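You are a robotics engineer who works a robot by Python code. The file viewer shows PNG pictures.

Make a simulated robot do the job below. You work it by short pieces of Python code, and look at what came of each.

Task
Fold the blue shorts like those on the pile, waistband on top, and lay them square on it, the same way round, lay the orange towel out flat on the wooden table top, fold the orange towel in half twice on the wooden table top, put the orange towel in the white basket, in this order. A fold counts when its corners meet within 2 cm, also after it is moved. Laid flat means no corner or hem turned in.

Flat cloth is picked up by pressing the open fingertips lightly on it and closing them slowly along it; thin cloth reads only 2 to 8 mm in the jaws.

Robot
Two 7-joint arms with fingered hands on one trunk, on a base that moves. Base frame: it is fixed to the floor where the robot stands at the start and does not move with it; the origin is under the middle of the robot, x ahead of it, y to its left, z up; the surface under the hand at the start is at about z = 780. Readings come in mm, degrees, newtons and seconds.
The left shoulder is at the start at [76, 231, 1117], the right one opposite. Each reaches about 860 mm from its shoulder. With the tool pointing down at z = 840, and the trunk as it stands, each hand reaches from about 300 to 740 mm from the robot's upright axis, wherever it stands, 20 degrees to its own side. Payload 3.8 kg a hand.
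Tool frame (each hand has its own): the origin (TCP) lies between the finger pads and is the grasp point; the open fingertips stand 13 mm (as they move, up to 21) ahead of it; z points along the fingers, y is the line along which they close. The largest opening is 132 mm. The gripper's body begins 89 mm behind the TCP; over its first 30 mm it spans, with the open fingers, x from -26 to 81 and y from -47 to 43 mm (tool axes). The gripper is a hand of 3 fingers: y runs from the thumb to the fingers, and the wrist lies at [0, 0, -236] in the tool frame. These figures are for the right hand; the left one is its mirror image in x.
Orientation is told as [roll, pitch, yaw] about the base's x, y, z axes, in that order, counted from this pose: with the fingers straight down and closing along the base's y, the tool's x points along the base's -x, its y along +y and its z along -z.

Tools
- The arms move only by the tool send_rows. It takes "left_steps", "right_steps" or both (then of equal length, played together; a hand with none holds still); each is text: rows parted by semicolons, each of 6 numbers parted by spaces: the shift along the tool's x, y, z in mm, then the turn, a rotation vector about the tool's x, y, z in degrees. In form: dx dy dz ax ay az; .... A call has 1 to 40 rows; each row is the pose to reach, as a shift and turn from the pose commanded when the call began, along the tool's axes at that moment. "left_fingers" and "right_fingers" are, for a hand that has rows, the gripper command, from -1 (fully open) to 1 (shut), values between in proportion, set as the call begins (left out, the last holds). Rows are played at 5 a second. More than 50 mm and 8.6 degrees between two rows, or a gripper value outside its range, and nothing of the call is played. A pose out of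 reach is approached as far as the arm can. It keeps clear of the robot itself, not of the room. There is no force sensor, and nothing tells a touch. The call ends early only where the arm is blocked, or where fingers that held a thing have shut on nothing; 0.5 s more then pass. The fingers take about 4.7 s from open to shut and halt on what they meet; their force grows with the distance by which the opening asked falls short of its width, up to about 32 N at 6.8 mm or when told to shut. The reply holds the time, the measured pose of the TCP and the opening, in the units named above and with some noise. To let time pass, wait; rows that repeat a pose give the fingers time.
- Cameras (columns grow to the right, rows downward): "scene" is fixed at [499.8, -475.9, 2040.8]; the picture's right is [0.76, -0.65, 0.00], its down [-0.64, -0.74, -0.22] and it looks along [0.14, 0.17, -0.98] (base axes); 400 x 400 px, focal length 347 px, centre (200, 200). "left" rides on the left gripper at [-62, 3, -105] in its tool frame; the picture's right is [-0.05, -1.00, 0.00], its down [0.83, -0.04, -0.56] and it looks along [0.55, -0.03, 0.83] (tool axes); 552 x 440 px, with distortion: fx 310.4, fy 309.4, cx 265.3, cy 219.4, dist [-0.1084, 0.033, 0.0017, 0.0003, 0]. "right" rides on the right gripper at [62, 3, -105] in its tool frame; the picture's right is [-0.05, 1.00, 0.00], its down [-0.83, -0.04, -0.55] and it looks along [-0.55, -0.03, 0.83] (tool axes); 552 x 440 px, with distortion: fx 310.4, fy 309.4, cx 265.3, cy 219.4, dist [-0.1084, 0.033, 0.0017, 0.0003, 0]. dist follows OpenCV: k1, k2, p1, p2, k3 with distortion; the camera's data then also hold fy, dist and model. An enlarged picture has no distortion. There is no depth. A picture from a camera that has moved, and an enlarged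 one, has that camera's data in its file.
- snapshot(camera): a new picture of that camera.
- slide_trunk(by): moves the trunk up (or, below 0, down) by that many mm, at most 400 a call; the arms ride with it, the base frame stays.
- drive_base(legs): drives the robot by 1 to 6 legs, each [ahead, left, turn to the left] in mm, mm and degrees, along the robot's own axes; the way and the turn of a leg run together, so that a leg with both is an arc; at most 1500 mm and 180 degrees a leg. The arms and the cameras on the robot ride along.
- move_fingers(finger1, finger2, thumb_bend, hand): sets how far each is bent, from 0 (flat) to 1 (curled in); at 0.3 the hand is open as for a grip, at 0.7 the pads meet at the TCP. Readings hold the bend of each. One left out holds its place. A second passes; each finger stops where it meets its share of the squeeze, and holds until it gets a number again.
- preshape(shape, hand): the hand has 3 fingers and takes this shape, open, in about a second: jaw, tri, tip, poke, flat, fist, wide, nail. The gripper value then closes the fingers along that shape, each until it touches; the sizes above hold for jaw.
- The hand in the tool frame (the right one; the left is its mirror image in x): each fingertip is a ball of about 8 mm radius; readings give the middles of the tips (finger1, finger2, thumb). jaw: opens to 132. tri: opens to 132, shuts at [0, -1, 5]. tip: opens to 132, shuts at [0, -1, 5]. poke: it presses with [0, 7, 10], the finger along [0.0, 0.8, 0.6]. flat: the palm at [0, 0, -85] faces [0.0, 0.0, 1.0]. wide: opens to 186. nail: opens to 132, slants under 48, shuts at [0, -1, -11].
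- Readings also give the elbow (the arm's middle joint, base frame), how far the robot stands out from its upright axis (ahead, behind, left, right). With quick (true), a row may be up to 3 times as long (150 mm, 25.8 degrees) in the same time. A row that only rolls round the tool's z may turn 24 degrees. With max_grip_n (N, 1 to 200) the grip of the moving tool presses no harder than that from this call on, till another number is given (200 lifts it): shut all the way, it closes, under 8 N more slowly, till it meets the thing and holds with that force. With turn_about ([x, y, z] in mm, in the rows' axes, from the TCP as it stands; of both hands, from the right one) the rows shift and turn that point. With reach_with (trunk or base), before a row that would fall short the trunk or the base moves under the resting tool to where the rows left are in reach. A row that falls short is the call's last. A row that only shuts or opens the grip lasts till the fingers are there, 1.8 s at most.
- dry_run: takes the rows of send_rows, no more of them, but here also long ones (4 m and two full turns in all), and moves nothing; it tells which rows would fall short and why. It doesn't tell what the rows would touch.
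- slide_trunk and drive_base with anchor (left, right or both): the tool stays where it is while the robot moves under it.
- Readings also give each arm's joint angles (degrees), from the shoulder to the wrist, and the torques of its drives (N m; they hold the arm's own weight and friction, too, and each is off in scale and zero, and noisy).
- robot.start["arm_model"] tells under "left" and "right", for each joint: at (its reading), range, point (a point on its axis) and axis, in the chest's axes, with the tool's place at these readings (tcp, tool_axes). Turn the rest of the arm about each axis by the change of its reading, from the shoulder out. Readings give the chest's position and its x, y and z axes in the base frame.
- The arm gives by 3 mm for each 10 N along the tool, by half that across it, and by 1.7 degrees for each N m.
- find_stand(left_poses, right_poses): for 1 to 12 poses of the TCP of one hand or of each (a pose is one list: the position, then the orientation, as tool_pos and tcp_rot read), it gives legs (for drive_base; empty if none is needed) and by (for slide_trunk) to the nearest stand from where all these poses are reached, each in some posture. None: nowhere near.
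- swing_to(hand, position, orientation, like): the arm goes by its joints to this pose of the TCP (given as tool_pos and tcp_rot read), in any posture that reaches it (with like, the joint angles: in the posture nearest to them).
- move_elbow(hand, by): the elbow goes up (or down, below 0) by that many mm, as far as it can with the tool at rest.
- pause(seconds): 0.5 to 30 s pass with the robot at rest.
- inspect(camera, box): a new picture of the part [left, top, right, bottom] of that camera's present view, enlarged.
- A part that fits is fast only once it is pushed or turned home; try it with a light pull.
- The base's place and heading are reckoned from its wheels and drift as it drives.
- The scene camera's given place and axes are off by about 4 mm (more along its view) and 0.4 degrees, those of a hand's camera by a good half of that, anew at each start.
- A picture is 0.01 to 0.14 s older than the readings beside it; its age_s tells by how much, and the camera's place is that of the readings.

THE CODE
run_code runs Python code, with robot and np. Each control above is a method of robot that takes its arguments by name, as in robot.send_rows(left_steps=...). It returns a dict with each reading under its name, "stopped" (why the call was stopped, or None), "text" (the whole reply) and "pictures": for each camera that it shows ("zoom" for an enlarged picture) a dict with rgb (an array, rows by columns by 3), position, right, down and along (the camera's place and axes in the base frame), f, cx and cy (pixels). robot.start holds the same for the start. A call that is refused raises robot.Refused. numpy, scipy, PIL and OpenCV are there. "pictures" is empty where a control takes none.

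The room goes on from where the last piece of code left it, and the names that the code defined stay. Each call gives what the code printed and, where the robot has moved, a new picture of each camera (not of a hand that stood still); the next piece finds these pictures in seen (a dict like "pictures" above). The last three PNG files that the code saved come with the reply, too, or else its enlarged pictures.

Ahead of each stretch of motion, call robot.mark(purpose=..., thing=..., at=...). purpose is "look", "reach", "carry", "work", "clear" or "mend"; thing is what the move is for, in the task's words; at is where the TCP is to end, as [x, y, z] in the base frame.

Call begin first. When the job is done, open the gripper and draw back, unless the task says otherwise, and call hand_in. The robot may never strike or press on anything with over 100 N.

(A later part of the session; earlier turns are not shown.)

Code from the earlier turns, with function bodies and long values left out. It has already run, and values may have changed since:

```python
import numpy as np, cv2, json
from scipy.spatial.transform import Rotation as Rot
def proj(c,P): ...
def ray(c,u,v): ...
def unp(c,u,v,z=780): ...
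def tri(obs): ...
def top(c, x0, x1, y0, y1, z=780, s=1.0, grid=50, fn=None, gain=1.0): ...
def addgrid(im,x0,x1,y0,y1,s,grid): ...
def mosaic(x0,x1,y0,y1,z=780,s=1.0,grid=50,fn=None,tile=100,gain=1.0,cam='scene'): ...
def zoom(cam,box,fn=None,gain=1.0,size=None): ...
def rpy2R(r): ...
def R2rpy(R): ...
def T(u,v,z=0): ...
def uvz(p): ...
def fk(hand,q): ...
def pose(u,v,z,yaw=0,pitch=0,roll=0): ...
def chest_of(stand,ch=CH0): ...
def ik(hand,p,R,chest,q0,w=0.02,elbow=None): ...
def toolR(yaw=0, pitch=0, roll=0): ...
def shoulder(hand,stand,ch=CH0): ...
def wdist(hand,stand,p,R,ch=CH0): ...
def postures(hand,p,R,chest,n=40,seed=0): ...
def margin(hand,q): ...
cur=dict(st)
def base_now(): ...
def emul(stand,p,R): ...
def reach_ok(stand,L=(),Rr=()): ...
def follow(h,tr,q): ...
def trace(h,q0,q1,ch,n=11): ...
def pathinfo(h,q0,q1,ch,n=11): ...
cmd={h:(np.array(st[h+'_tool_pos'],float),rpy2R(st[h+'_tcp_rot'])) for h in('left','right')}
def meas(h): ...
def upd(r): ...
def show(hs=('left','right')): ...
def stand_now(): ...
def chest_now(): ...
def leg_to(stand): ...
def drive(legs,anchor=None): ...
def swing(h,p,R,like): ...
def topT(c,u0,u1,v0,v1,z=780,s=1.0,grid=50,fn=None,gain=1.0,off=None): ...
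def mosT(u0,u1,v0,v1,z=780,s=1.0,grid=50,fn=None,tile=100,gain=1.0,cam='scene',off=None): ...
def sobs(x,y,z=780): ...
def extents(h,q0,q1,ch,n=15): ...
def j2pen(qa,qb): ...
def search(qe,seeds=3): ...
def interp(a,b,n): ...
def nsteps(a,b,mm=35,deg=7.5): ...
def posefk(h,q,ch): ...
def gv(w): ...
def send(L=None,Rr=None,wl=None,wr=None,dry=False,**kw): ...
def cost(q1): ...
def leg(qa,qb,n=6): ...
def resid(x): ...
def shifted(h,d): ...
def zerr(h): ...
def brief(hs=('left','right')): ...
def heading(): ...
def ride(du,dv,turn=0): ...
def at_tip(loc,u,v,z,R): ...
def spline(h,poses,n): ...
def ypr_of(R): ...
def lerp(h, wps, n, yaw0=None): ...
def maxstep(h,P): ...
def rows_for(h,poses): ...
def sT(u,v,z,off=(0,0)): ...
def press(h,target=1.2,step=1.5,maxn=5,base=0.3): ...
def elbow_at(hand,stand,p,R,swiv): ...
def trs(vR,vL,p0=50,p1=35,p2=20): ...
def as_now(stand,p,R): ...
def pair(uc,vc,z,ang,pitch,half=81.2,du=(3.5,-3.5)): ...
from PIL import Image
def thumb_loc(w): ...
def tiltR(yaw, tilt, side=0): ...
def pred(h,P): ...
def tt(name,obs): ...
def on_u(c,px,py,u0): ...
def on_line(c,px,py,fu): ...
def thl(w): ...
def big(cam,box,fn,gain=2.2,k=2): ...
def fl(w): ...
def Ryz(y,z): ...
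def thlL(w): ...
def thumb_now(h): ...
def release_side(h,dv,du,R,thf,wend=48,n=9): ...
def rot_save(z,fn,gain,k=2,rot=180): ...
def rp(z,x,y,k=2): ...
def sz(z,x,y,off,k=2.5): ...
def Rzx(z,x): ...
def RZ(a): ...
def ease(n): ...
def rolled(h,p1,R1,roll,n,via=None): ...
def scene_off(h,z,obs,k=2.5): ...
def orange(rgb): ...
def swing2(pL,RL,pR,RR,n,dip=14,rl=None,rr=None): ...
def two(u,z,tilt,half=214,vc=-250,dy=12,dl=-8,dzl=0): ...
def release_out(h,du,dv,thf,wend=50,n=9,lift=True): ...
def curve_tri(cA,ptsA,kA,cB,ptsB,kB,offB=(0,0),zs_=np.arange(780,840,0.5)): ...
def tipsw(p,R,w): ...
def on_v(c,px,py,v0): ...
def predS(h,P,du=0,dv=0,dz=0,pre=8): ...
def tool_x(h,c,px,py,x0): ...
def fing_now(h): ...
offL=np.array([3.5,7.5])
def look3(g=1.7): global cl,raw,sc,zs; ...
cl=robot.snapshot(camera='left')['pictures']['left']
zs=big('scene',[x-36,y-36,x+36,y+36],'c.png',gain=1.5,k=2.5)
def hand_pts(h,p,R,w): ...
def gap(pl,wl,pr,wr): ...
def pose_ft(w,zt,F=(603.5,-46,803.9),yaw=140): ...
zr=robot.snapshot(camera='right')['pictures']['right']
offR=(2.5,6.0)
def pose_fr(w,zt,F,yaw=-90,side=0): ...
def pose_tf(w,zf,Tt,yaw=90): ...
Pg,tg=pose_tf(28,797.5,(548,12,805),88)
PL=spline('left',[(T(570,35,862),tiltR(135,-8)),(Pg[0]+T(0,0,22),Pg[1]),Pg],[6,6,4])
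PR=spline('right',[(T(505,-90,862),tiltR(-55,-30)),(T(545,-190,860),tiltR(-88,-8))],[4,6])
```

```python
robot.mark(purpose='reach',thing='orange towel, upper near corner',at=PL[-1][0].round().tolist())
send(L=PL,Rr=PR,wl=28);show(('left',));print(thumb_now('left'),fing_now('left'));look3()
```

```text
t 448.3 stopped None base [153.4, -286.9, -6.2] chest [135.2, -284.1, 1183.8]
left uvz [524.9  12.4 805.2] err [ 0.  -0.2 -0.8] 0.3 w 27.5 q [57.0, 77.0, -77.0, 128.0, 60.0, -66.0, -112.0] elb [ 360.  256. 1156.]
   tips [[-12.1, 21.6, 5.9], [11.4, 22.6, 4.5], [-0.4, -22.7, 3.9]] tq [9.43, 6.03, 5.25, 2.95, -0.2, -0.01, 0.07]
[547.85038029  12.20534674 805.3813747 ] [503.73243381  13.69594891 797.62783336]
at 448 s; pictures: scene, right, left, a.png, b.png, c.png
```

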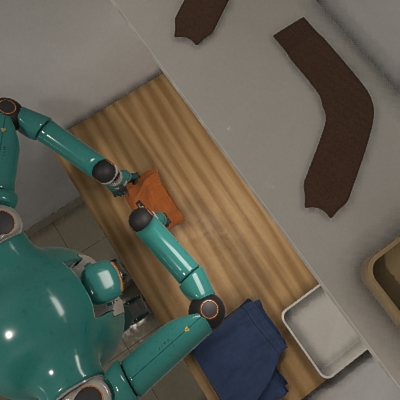

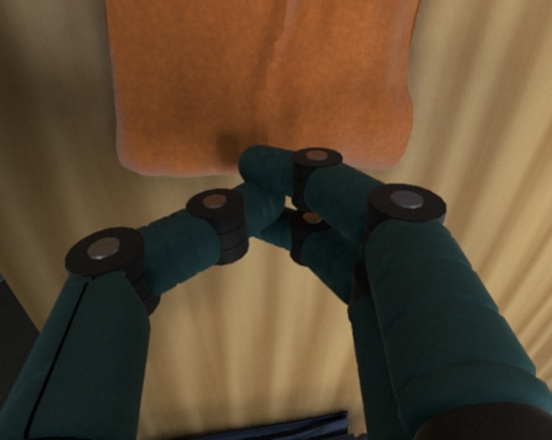

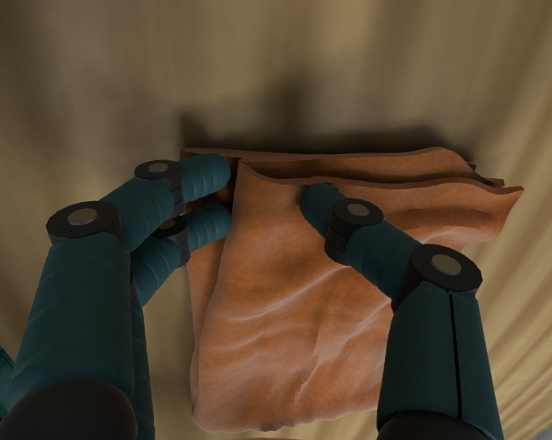

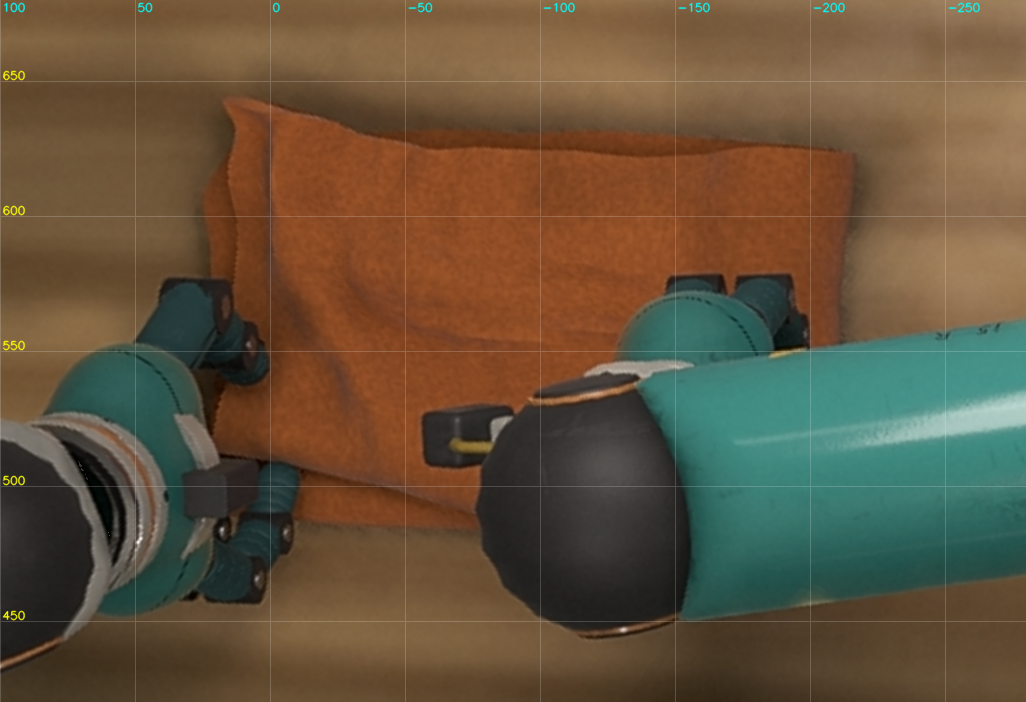

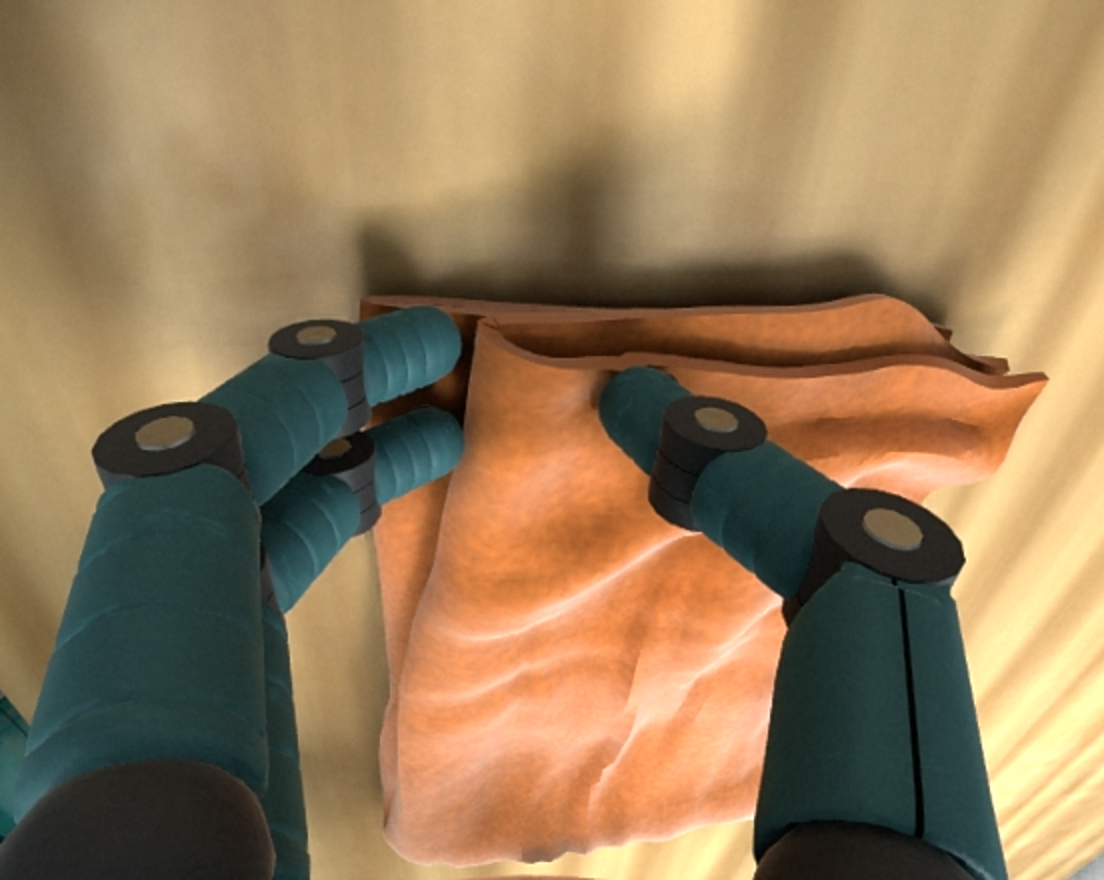

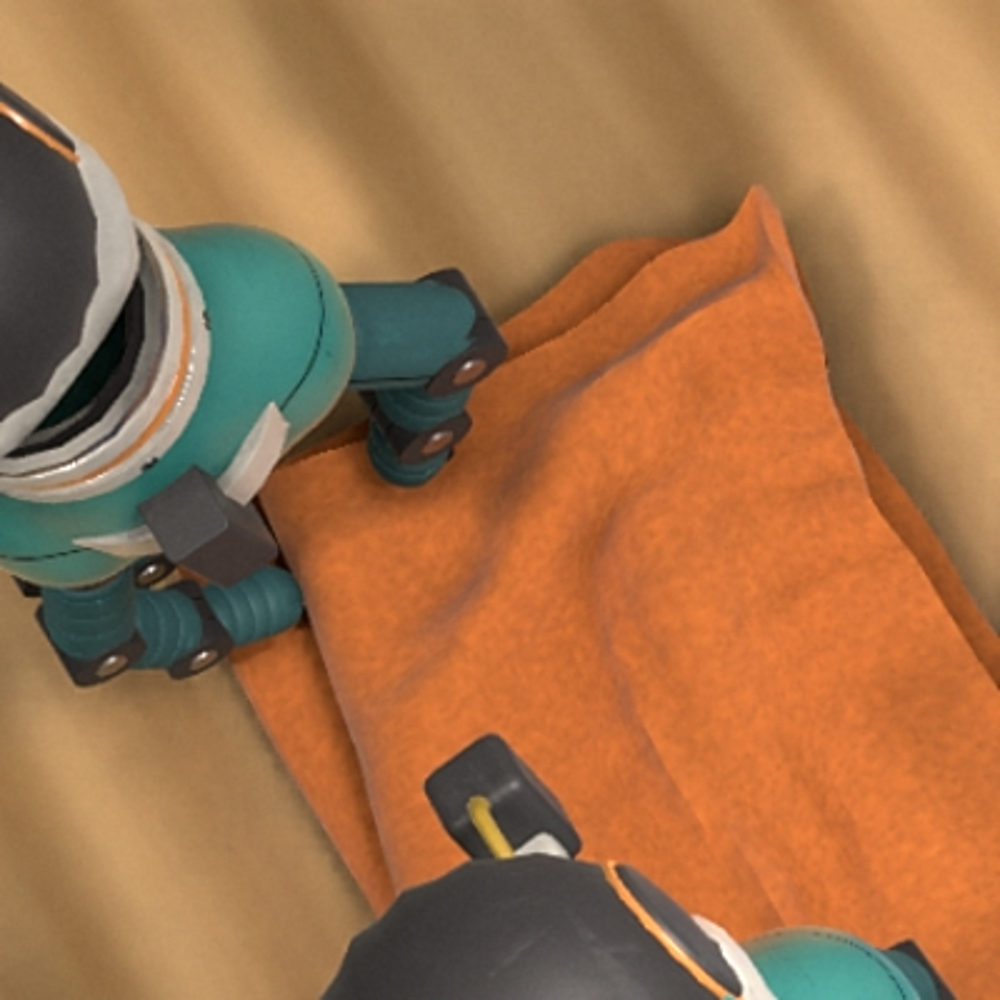

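```python
PC=[pose_tf(max(27.5-5.6*i,8),797.8+max(0,i-3)*1.0,(548,11.5,804),88)[0] for i in range(1,7)]
print(maxstep('left',PC))
robot.mark(purpose='reach',thing='orange towel, upper near corner',at=PC[-1][0].round().tolist())
send(L=PC,wl=0);show(('left',));print(thumb_now('left'),fing_now('left'));look3()
```

```text
(np.float64(3.1), np.float64(2.4))
t 450.0 stopped None base [153.4, -286.9, -6.2] chest [135.3, -284.2, 1183.8]
left uvz [534.8  11.6 806.7] err [-0.1 -0.1 -0.5] 0.0 w 0.0 q [59.0, 76.0, -76.0, 124.0, 66.0, -67.0, -116.0] elb [ 370.  248. 1156.]
   tips [[-11.8, 8.5, 5.5], [12.0, 7.0, 6.7], [0.1, -15.2, 6.3]] tq [9.83, 5.72, 5.12, 2.34, -0.17, -0.08, 0.09]
[550.55003197  11.11076806 802.21231002] [527.68076387  11.9093805  800.4512607 ]
at 450 s; pictures: scene, left, a.png, b.png, c.png
```

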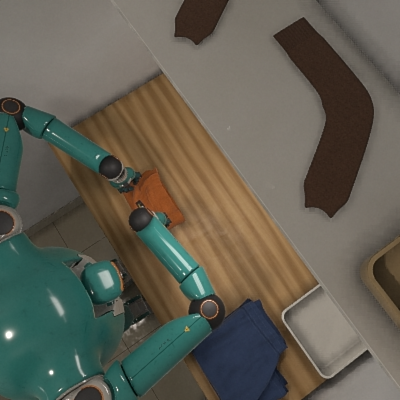

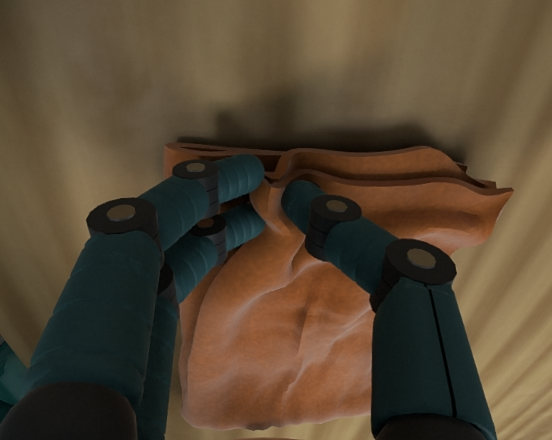

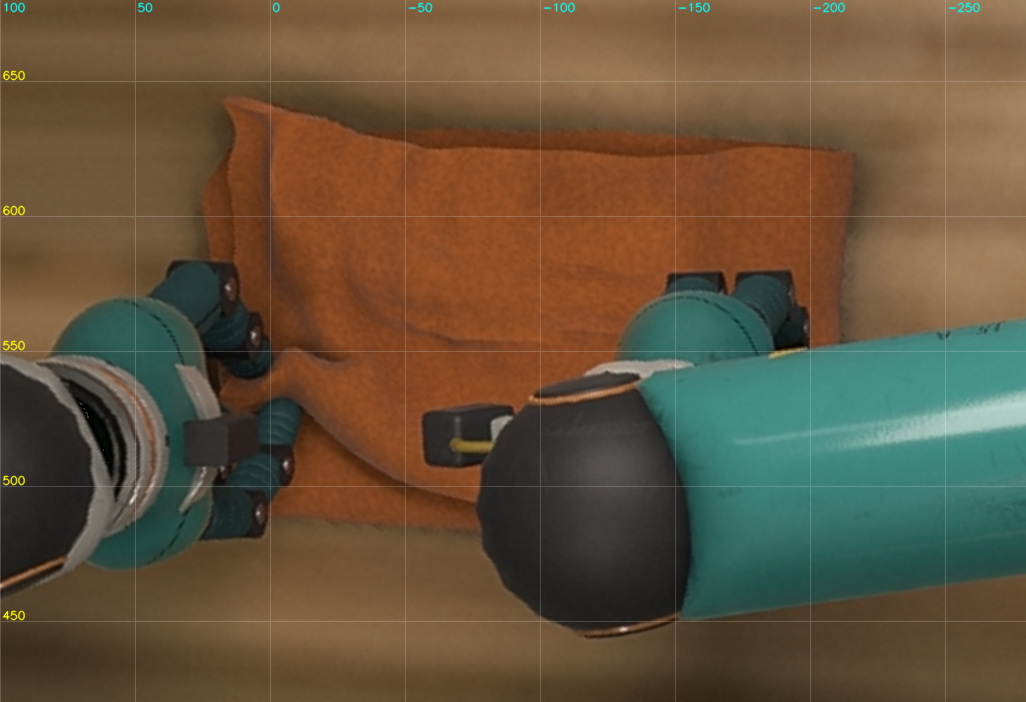

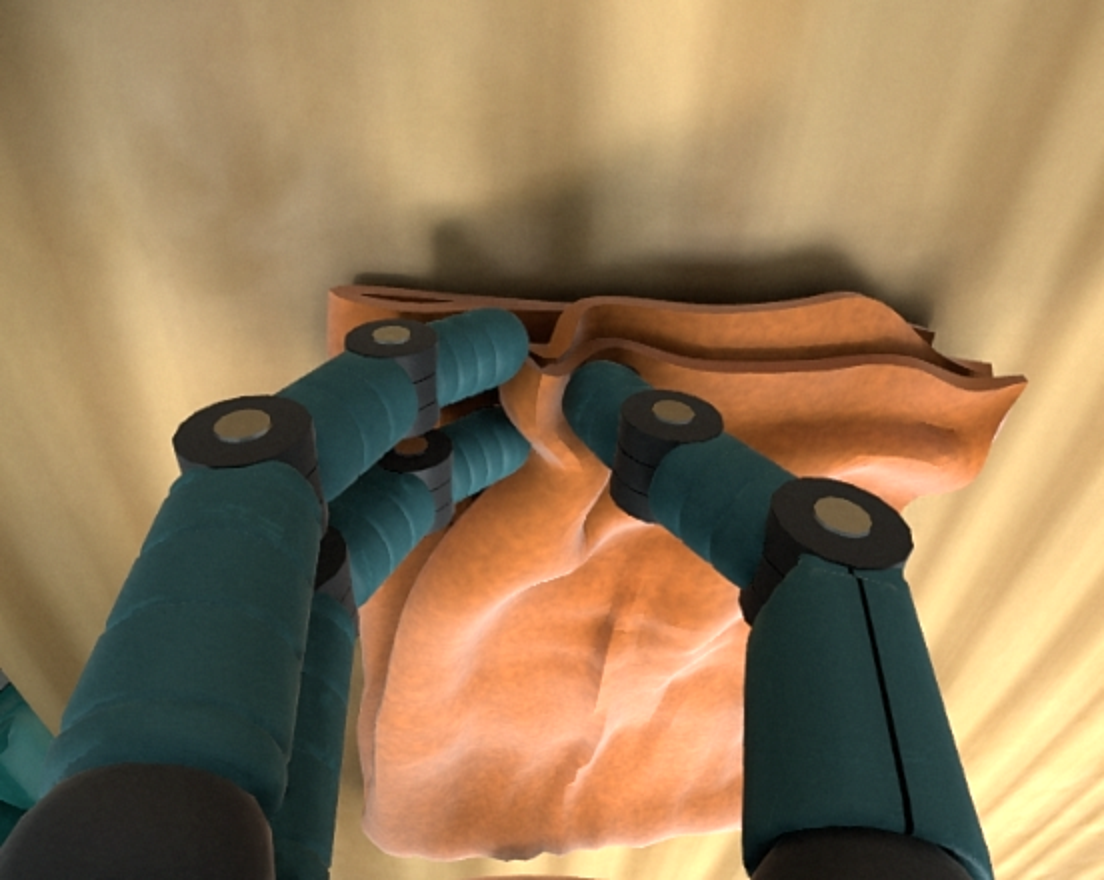

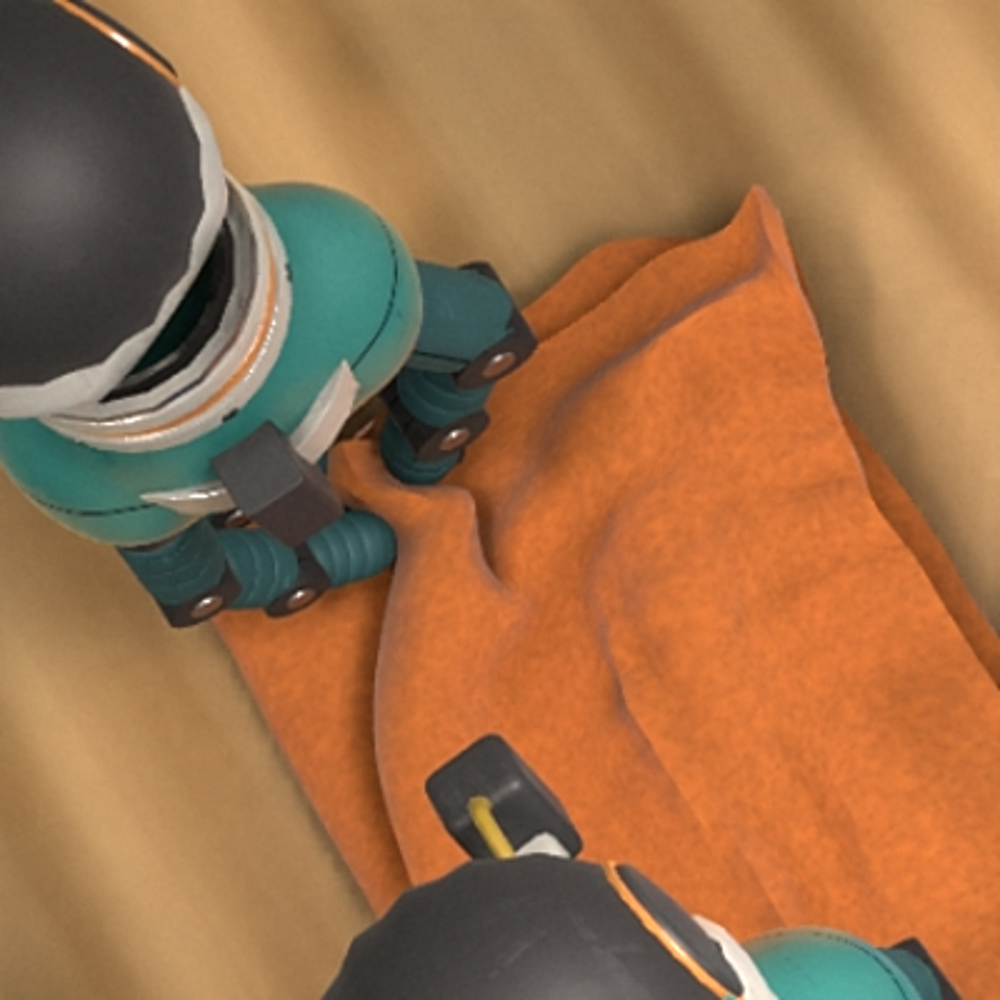

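```python
th=np.array(cur['left_fingertips'][2]);Rl=tiltR(88,4)
PL=spline('left',[at_tip(th,546,12,814,Rl),at_tip(th,527,13,814,Rl)],[2,4])
robot.mark(purpose='work',thing='orange towel, upper near corner',at=PL[-1][0].round().tolist())
send(L=PL);show(('left',));print(thumb_now('left'),fing_now('left'));look3()
```

```text
t 451.7 stopped None base [153.4, -286.9, -6.2] chest [135.3, -284.1, 1183.8]
left uvz [511.7  13.1 818.6] err [ 0.3 -0.5 -0.6] 0.1 w 0.0 q [58.0, 78.0, -76.0, 129.0, 67.0, -68.0, -114.0] elb [ 360.  257. 1166.]
   tips [[-12.2, 6.1, 5.9], [11.9, 4.6, 6.0], [0.4, -12.0, 4.2]] tq [9.6, 5.83, 5.35, 2.23, 0.02, -0.08, 0.01]
[523.65287044  12.81670148 815.87166379] [506.49687176  13.9661374  812.91565188]
at 452 s; pictures: scene, left, a.png, b.png, c.png
```

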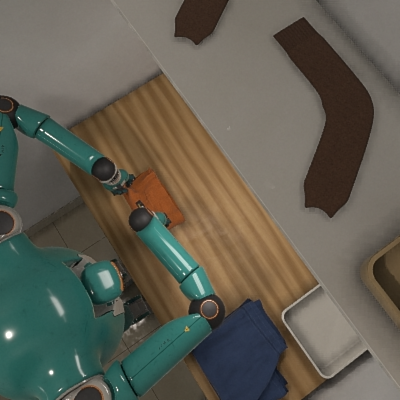

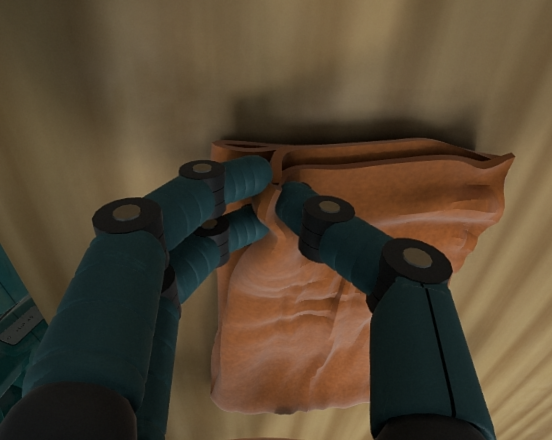

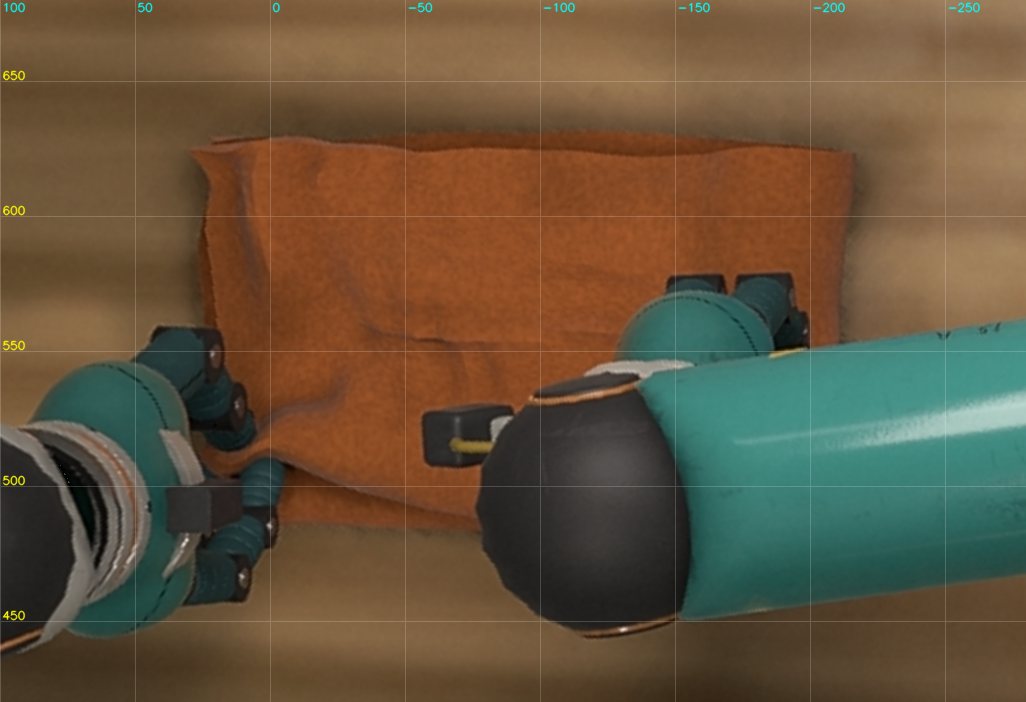

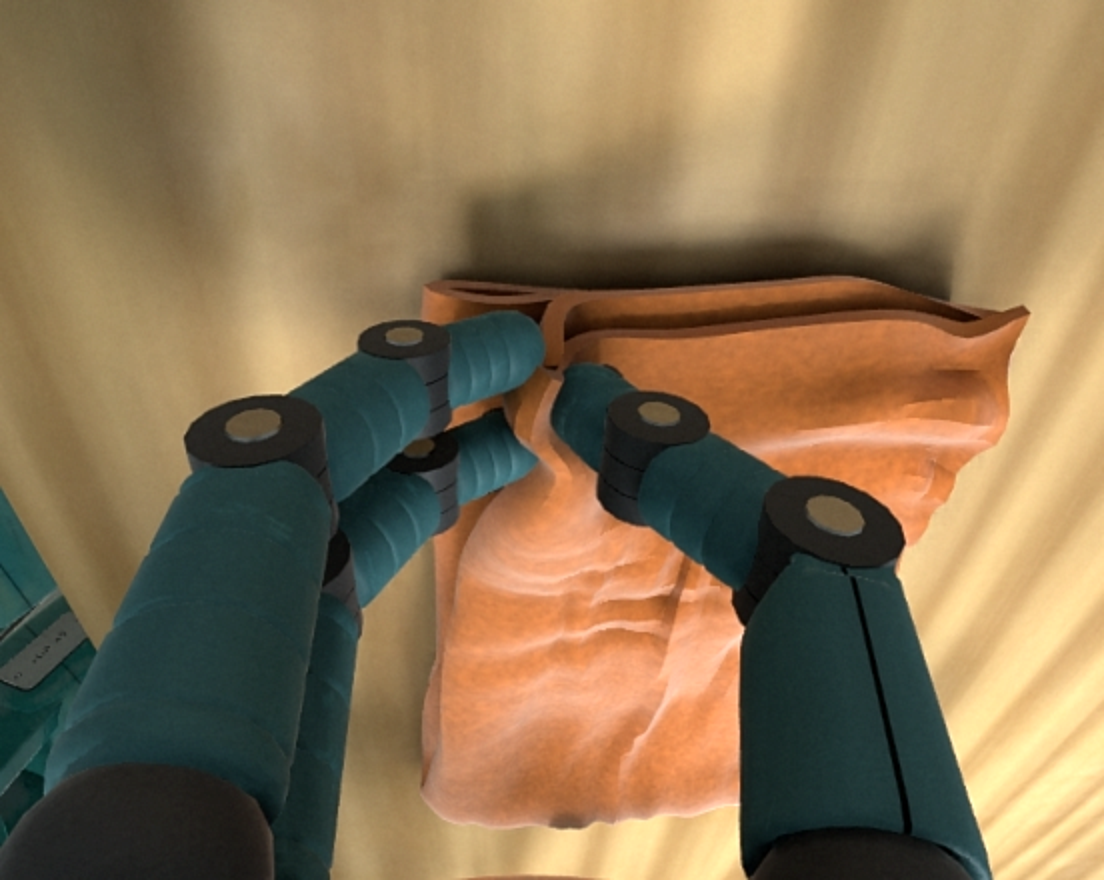

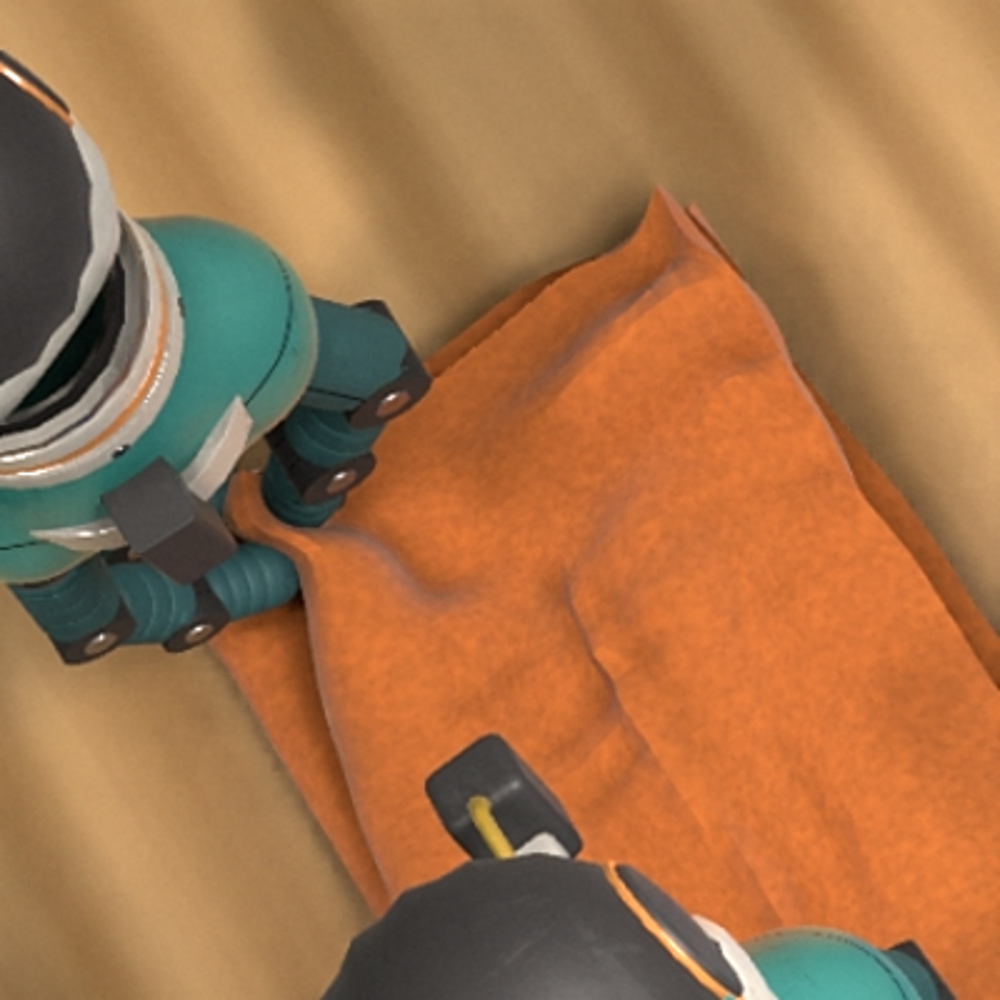

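```python
th=np.array(cur['left_fingertips'][2])
PL=spline('left',[at_tip(th,525,12,804.5,tiltR(88,0))],[2])
PO=[at_tip(thlL(min(5+5.6*i,40)),525,12,804.5,tiltR(88,-min(i,6)*0.5)) for i in range(1,8)]
robot.mark(purpose='clear',thing='orange towel, upper near corner',at=(PO[-1][0]+T(0,0,40)).round().tolist())
send(L=PL);send(L=PO,wl=40)
pa,Ra=cmd['left']
PL=spline('left',[(pa+T(-2,0,20),Ra),(T(540,40,868),tiltR(88,0))],[2,4])
send(L=PL);show(('left',));look3()
```

```text
t 456.2 stopped None base [153.4, -286.9, -6.2] chest [135.4, -284.1, 1183.8]
left uvz [540.   40.3 867.6] err [ 0.   0.3 -0.4] 0.2 w 40.5 q [64.0, 82.0, -72.0, 122.0, 82.0, -73.0, -126.0] elb [ 357.  259. 1195.]
   tips [[-12.3, 29.0, 5.1], [11.5, 28.3, 4.8], [0.0, -28.8, 3.6]] tq [9.96, 6.97, 6.37, 2.2, -0.14, 0.04, 0.11]
at 456 s; pictures: scene, left, a.png, b.png, c.png
```

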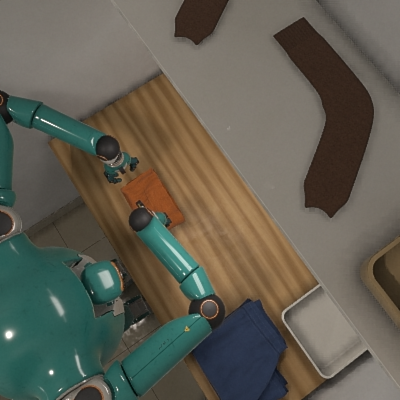

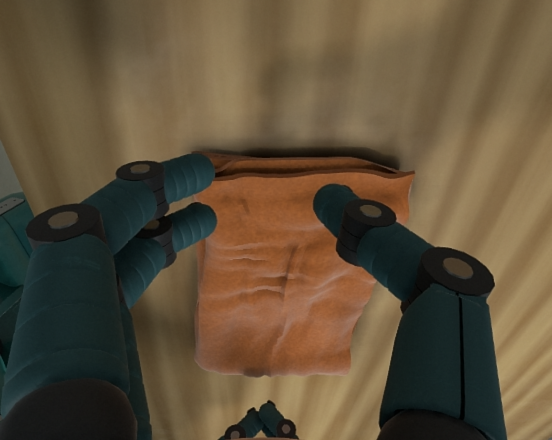

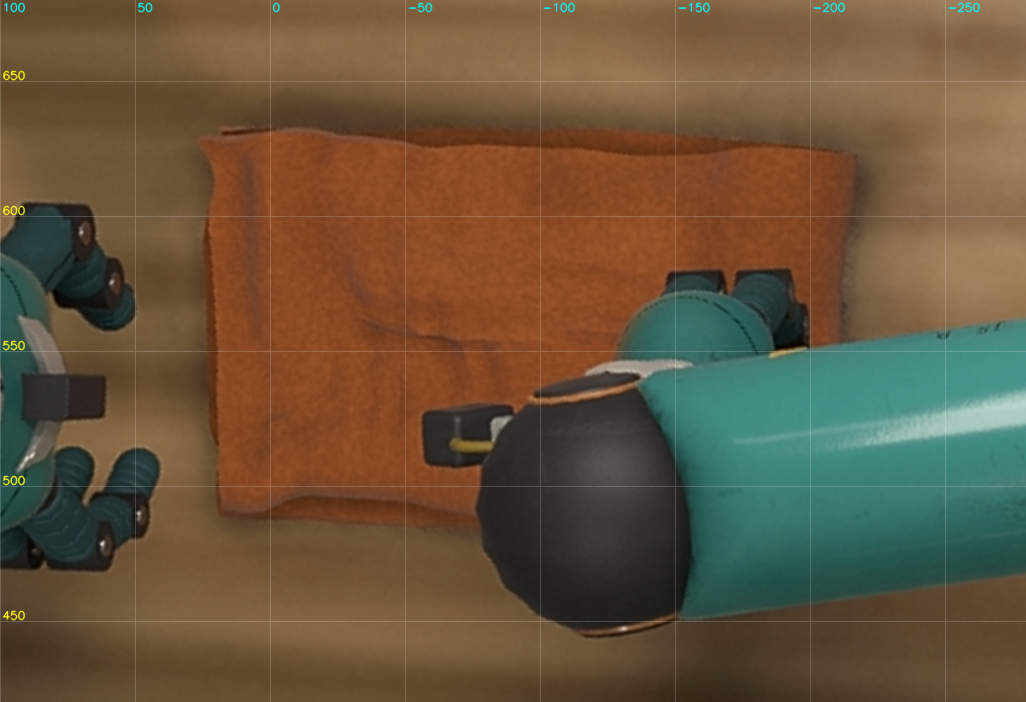

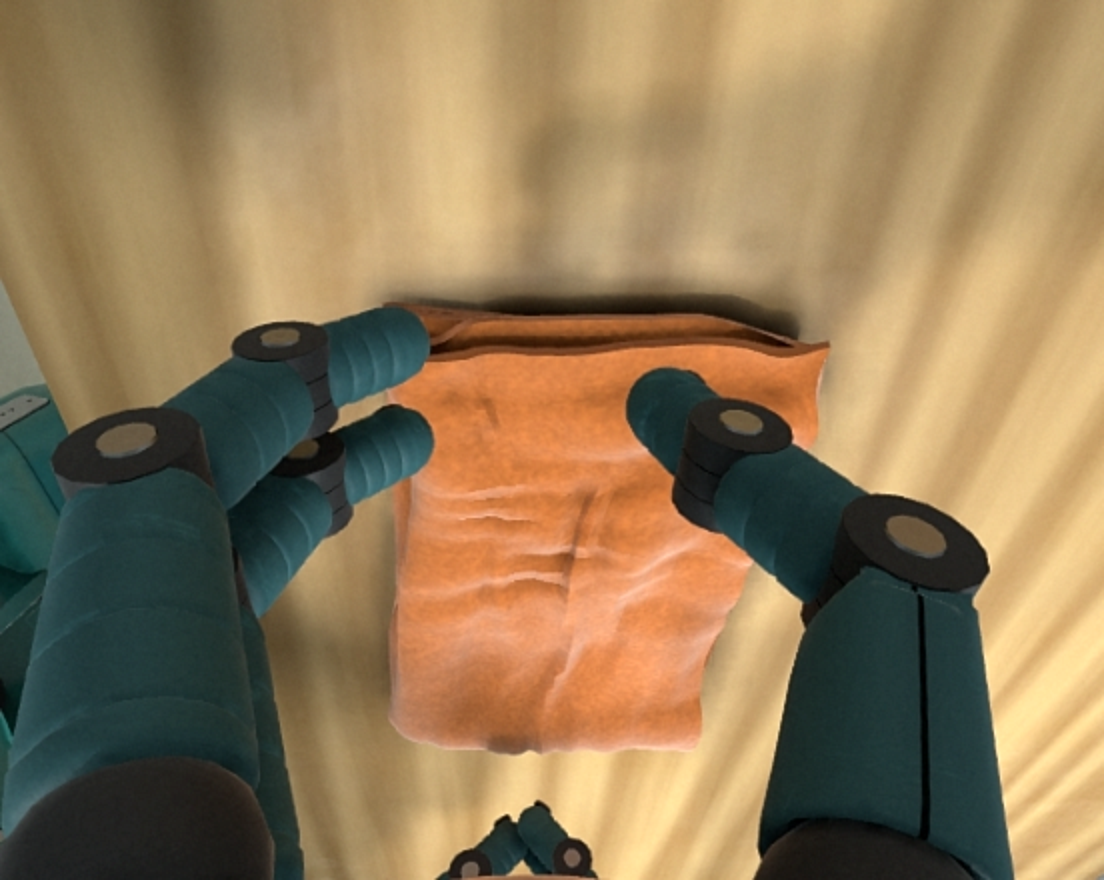

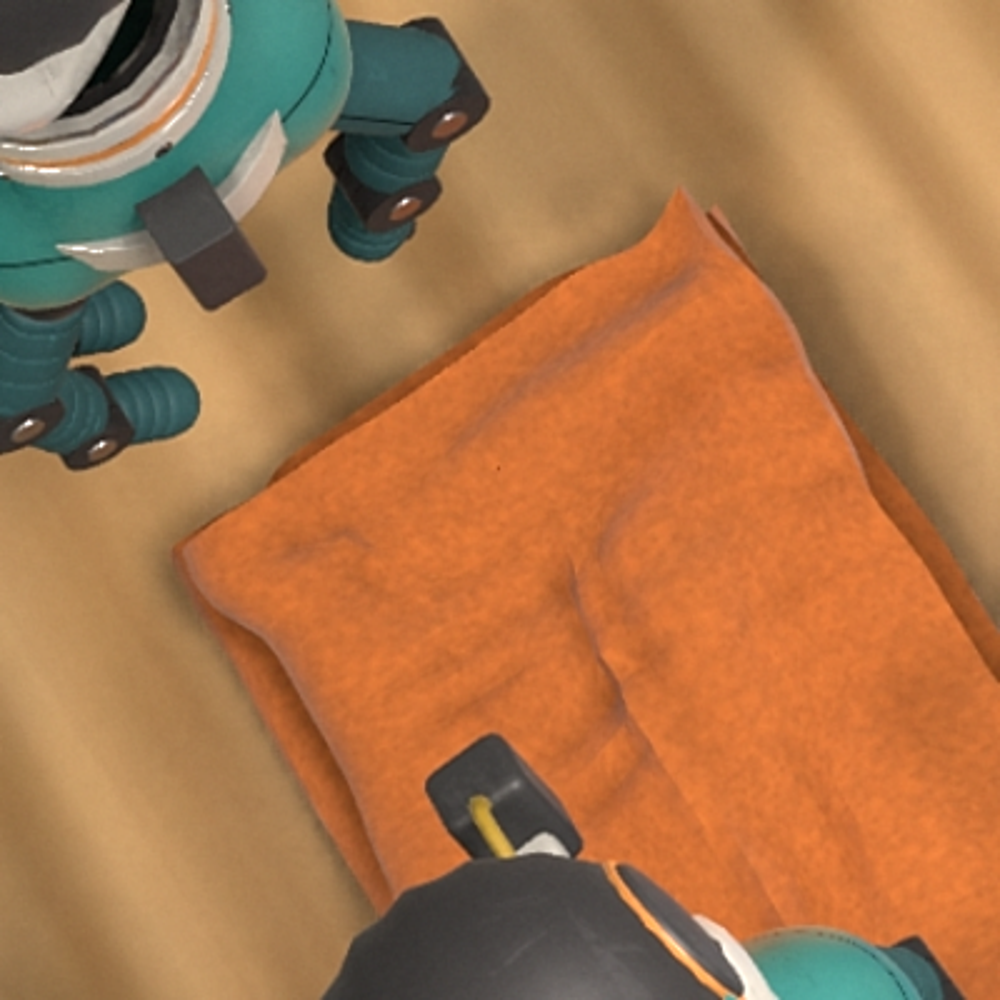

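```python
zl=big('left',[345,125,445,215],'d.png',gain=2.4,k=2)
z2=big('left',[170,120,270,210],'e.png',gain=2.4,k=2)
tt('L4',[(cl,829/2,346/2),sz(zs,681,189,offL)])
for p in [(780,357),(720,350),(650,347),(580,355),(510,352),(440,360)]:
    curve_tri(cl,[p],2,zs,[(681,189),(660,220),(635,245),(600,258),(560,282),(500,325),(420,385),(340,437),(280,478),(230,510),(185,545)],2.5,offL)
```

```text
L4 [629.9  28.  807.7] [1.7 1.7]
(780, 357) [613.5  23.8 809. ] 0.16
(720, 350) [595.   25.5 809. ] 0.25
(650, 347) [574.8  24.9 807. ] 0.25
(580, 355) [554.2  22.7 809. ] 0.23
(510, 352) [533.9  22.8 808. ] 0.03
(440, 360) [513.8  21.3 811. ] 0.19
at 456 s; pictures: d.png, e.png
```

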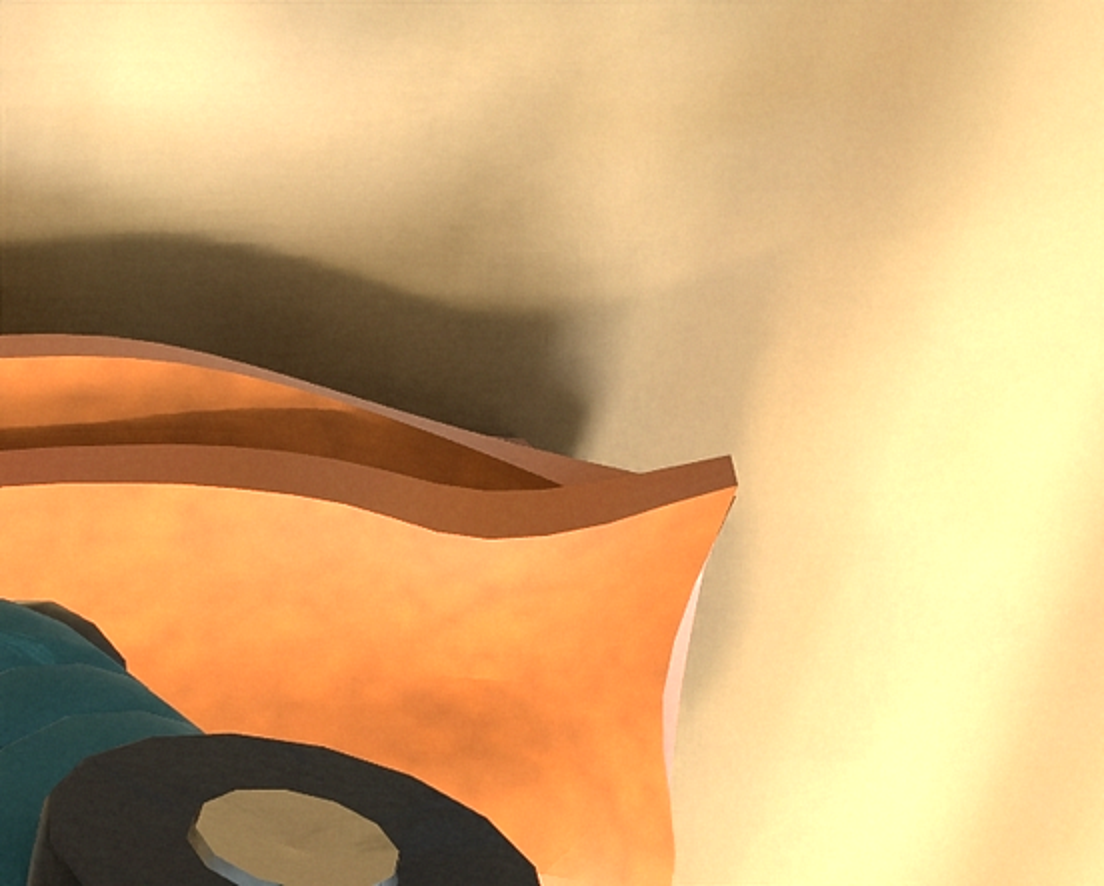

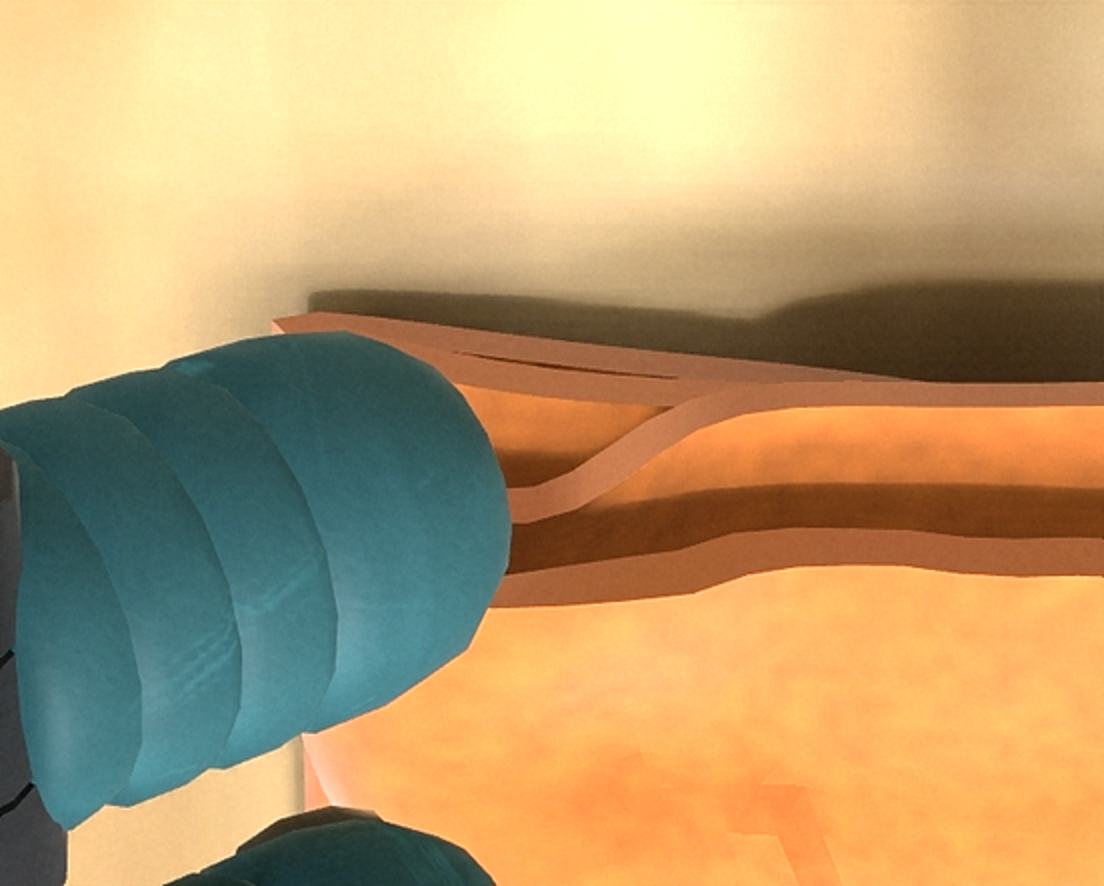

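```python
print(stand_now())
```

```text
(np.float64(184.89192469080098), np.float64(-267.690392401616), 0.2999999999999998)
at 456 s; pictures: none, as the robot has not moved
```

```python
def chest_at(S,dz=0):
    c0,A=chest_now();s0=stand_now();Rz=Rot.from_euler('z',S[2]-s0[2],degrees=True).as_matrix()
    return (T(S[0],S[1],0)+Rz@(c0-T(s0[0],s0[1],0))+np.array([0,0,dz]),Rz@A)
def bodyclear(pts,S):
    # rough: distance of forearm/upper-arm axis to the trunk (ellipse 115 x 165 half-widths), z 800..1300
    e,w=pts[3],pts[5];L=np.array([e+(w-e)*s for s in np.linspace(0,1,8)]);L=np.array([uvz(p) for p in L])
    a=np.radians(S[2]);d=L[:,:2]-np.array(S[:2]);x=d@[np.cos(a),np.sin(a)];y=d@[-np.sin(a),np.cos(a)]
    ang=np.linspace(0,2*np.pi,90);E=np.c_[115*np.cos(ang),175*np.sin(ang)]
    return np.linalg.norm(np.c_[x,y][:,None]-E[None],axis=-1).min()
def sim(h,seq,q=None,pr=4):
    q=np.array(cur[h+'_joint angles'],float) if q is None else q
    o=follow(h,[(chest_at(S,dz),p,R) for S,dz,(p,R) in seq],q)
    if pr:
        for i in list(range(0,len(seq),max(1,len(seq)//pr)))+[len(seq)-1]:
            q,e,pts=o[i];print(h,np.round(seq[i][0]),uvz(seq[i][2][0]).round(),q.round(),round(e,1),'elb',uvz(pts[3]).round(),'body',round(bodyclear(pts,seq[i][0])))
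    return o
def pk(O,ang,a,b):
    c,s=np.cos(np.radians(ang)),np.sin(np.radians(ang));A=np.array([s,-c]);B=np.array([c,s]);return np.array(O)+a*A+b*B
def rotpath(O0,ang0,O1,ang1,n,aL=18,aR=195,z=806.5):
    C0=pk(O0,ang0,105,0);C1=pk(O1,ang1,105,0);L=[];Rr=[]
    for s in np.linspace(0,1,n+1):
        s=0.5*s+0.5*(3*s*s-2*s**3);ang=ang0+(ang1-ang0)*s;C=C0+(C1-C0)*s
        L.append((T(*pk(C,ang,aL-105,0),z),tiltR(90+ang,0)));Rr.append((T(*pk(C,ang,aR-105,0),z),tiltR(-90+ang,0)))
    return L,Rr
S0=stand_now()
for S1,Vc in [((50,-230,0),-300),((50,-268,0),-330),((30,-200,0),-270)]:
    print('=====',S1,Vc)
    RL,RR=rotpath((563,26),-3,(366,Vc),90,20)
    for h,P in (('left',RL),('right',RR)):
        seq=[(tuple(np.array(S0)+(np.array(S1)-S0)*s),0,cmd[h]) for s in np.linspace(0,1,6)]+[(S1,0,p) for p in interp(cmd[h],P[0],4)]
        o=sim(h,seq,pr=0);sim(h,[(S1,0,p) for p in P],o[-1][0],pr=3)
```

```text
===== (50, -230, 0) -300
left [  50 -230    0] [562.   8. 806.] [  71.   52.  -75.   81.   81.  -75. -139.] 0.0 elb [ 337.  186. 1126.] body 350
left [  50 -230    0] [492. -71. 806.] [ 69.  49. -74.  98.  75. -78. -90.] 0.0 elb [ 339.  177. 1112.] body 325
left [  50 -230    0] [ 414. -208.  806.] [ 69.  31. -73. 103.  67. -88. -29.] 0.0 elb [ 362.   86. 1066.] body 245
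left [  50 -230    0] [ 384. -300.  806.] [ 69.  14. -72.  95.  63. -93.   1.] 0.0 elb [ 360.   -2. 1043.] body 213
right [  50 -230    0] [ 553. -169.  806.] [ 83.   8. -76.  51.  78. -79.  62.] 0.0 elb [ 377. -402. 1105.] body 242
right [  50 -230    0] [ 570. -229.  806.] [ 81.  17. -77.  57.  79. -78.  30.] 0.0 elb [ 384. -454. 1109.] body 270
right [  50 -230    0] [ 576. -280.  806.] [ 80.  25. -78.  64.  81. -77. -11.] 0.0 elb [ 385. -498. 1115.] body 291
right [  50 -230    0] [ 561. -300.  806.] [ 79.  30. -79.  71.  81. -76. -33.] 0.0 elb [ 381. -527. 1119.] body 304
===== (50, -268, 0) -330
left [  50 -268    0] [562.   8. 806.] [  69.   56.  -74.   80.   83.  -74. -143.] 0.0 elb [ 324.  167. 1130.] body 356
left [  50 -268    0] [492. -80. 806.] [ 68.  53. -74.  99.  75. -77. -93.] 0.0 elb [ 327.  158. 1118.] body 333
left [  50 -268    0] [ 414. -230.  806.] [ 68.  33. -73. 105.  67. -87. -30.] 0.0 elb [ 358.   63. 1069.] body 247
left [  50 -268    0] [ 384. -330.  806.] [ 69.  16. -72.  96.  63. -93.   1.] 0.0 elb [ 361.  -32. 1043.] body 213
right [  50 -268    0] [ 553. -169.  806.] [ 85.  -1. -75.  38.  78. -79.  58.] 0.0 elb [ 362. -390. 1107.] body 213
right [  50 -268    0] [ 570. -239.  806.] [ 82.  12. -76.  51.  79. -79.  29.] 0.0 elb [ 381. -461. 1107.] body 254
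right [  50 -268    0] [ 576. -302.  806.] [ 80.  22. -78.  61.  80. -77. -11.] 0.0 elb [ 385. -522. 1112.] body 284
right [  50 -268    0] [ 561. -330.  806.] [ 79.  29. -79.  70.  81. -77. -32.] 0.0 elb [ 382. -558. 1117.] body 301
===== (30, -200, 0) -270
left [  30 -200    0] [562.   8. 806.] [  73.   46.  -75.   74.   82.  -76. -139.] 0.0 elb [ 334.  185. 1121.] body 339
left [  30 -200    0] [492. -61. 806.] [ 71.  45. -75.  92.  76. -78. -91.] 0.0 elb [ 332.  183. 1110.] body 327
left [  30 -200    0] [ 414. -185.  806.] [ 70.  29. -73.  98.  68. -86. -32.] 0.0 elb [ 347.  105. 1072.] body 259
left [  30 -200    0] [ 384. -270.  806.] [ 71.  15. -72.  91.  64. -91.  -2.] 0.0 elb [ 345.   26. 1052.] body 226
right [  30 -200    0] [ 553. -169.  806.] [ 82.  11. -75.  50.  79. -79.  57.] 0.0 elb [ 360. -388. 1107.] body 251
right [  30 -200    0] [ 570. -220.  806.] [ 81.  18. -76.  53.  80. -78.  25.] 0.0 elb [ 365. -426. 1110.] body 271
right [  30 -200    0] [ 576. -257.  806.] [ 80.  23. -77.  57.  82. -77. -17.] 0.0 elb [ 365. -458. 1114.] body 287
right [  30 -200    0] [ 561. -270.  806.] [ 80.  28. -79.  64.  82. -76. -37.] 0.0 elb [ 364. -482. 1117.] body 298
at 456 s; pictures: none, as the robot has not moved
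```

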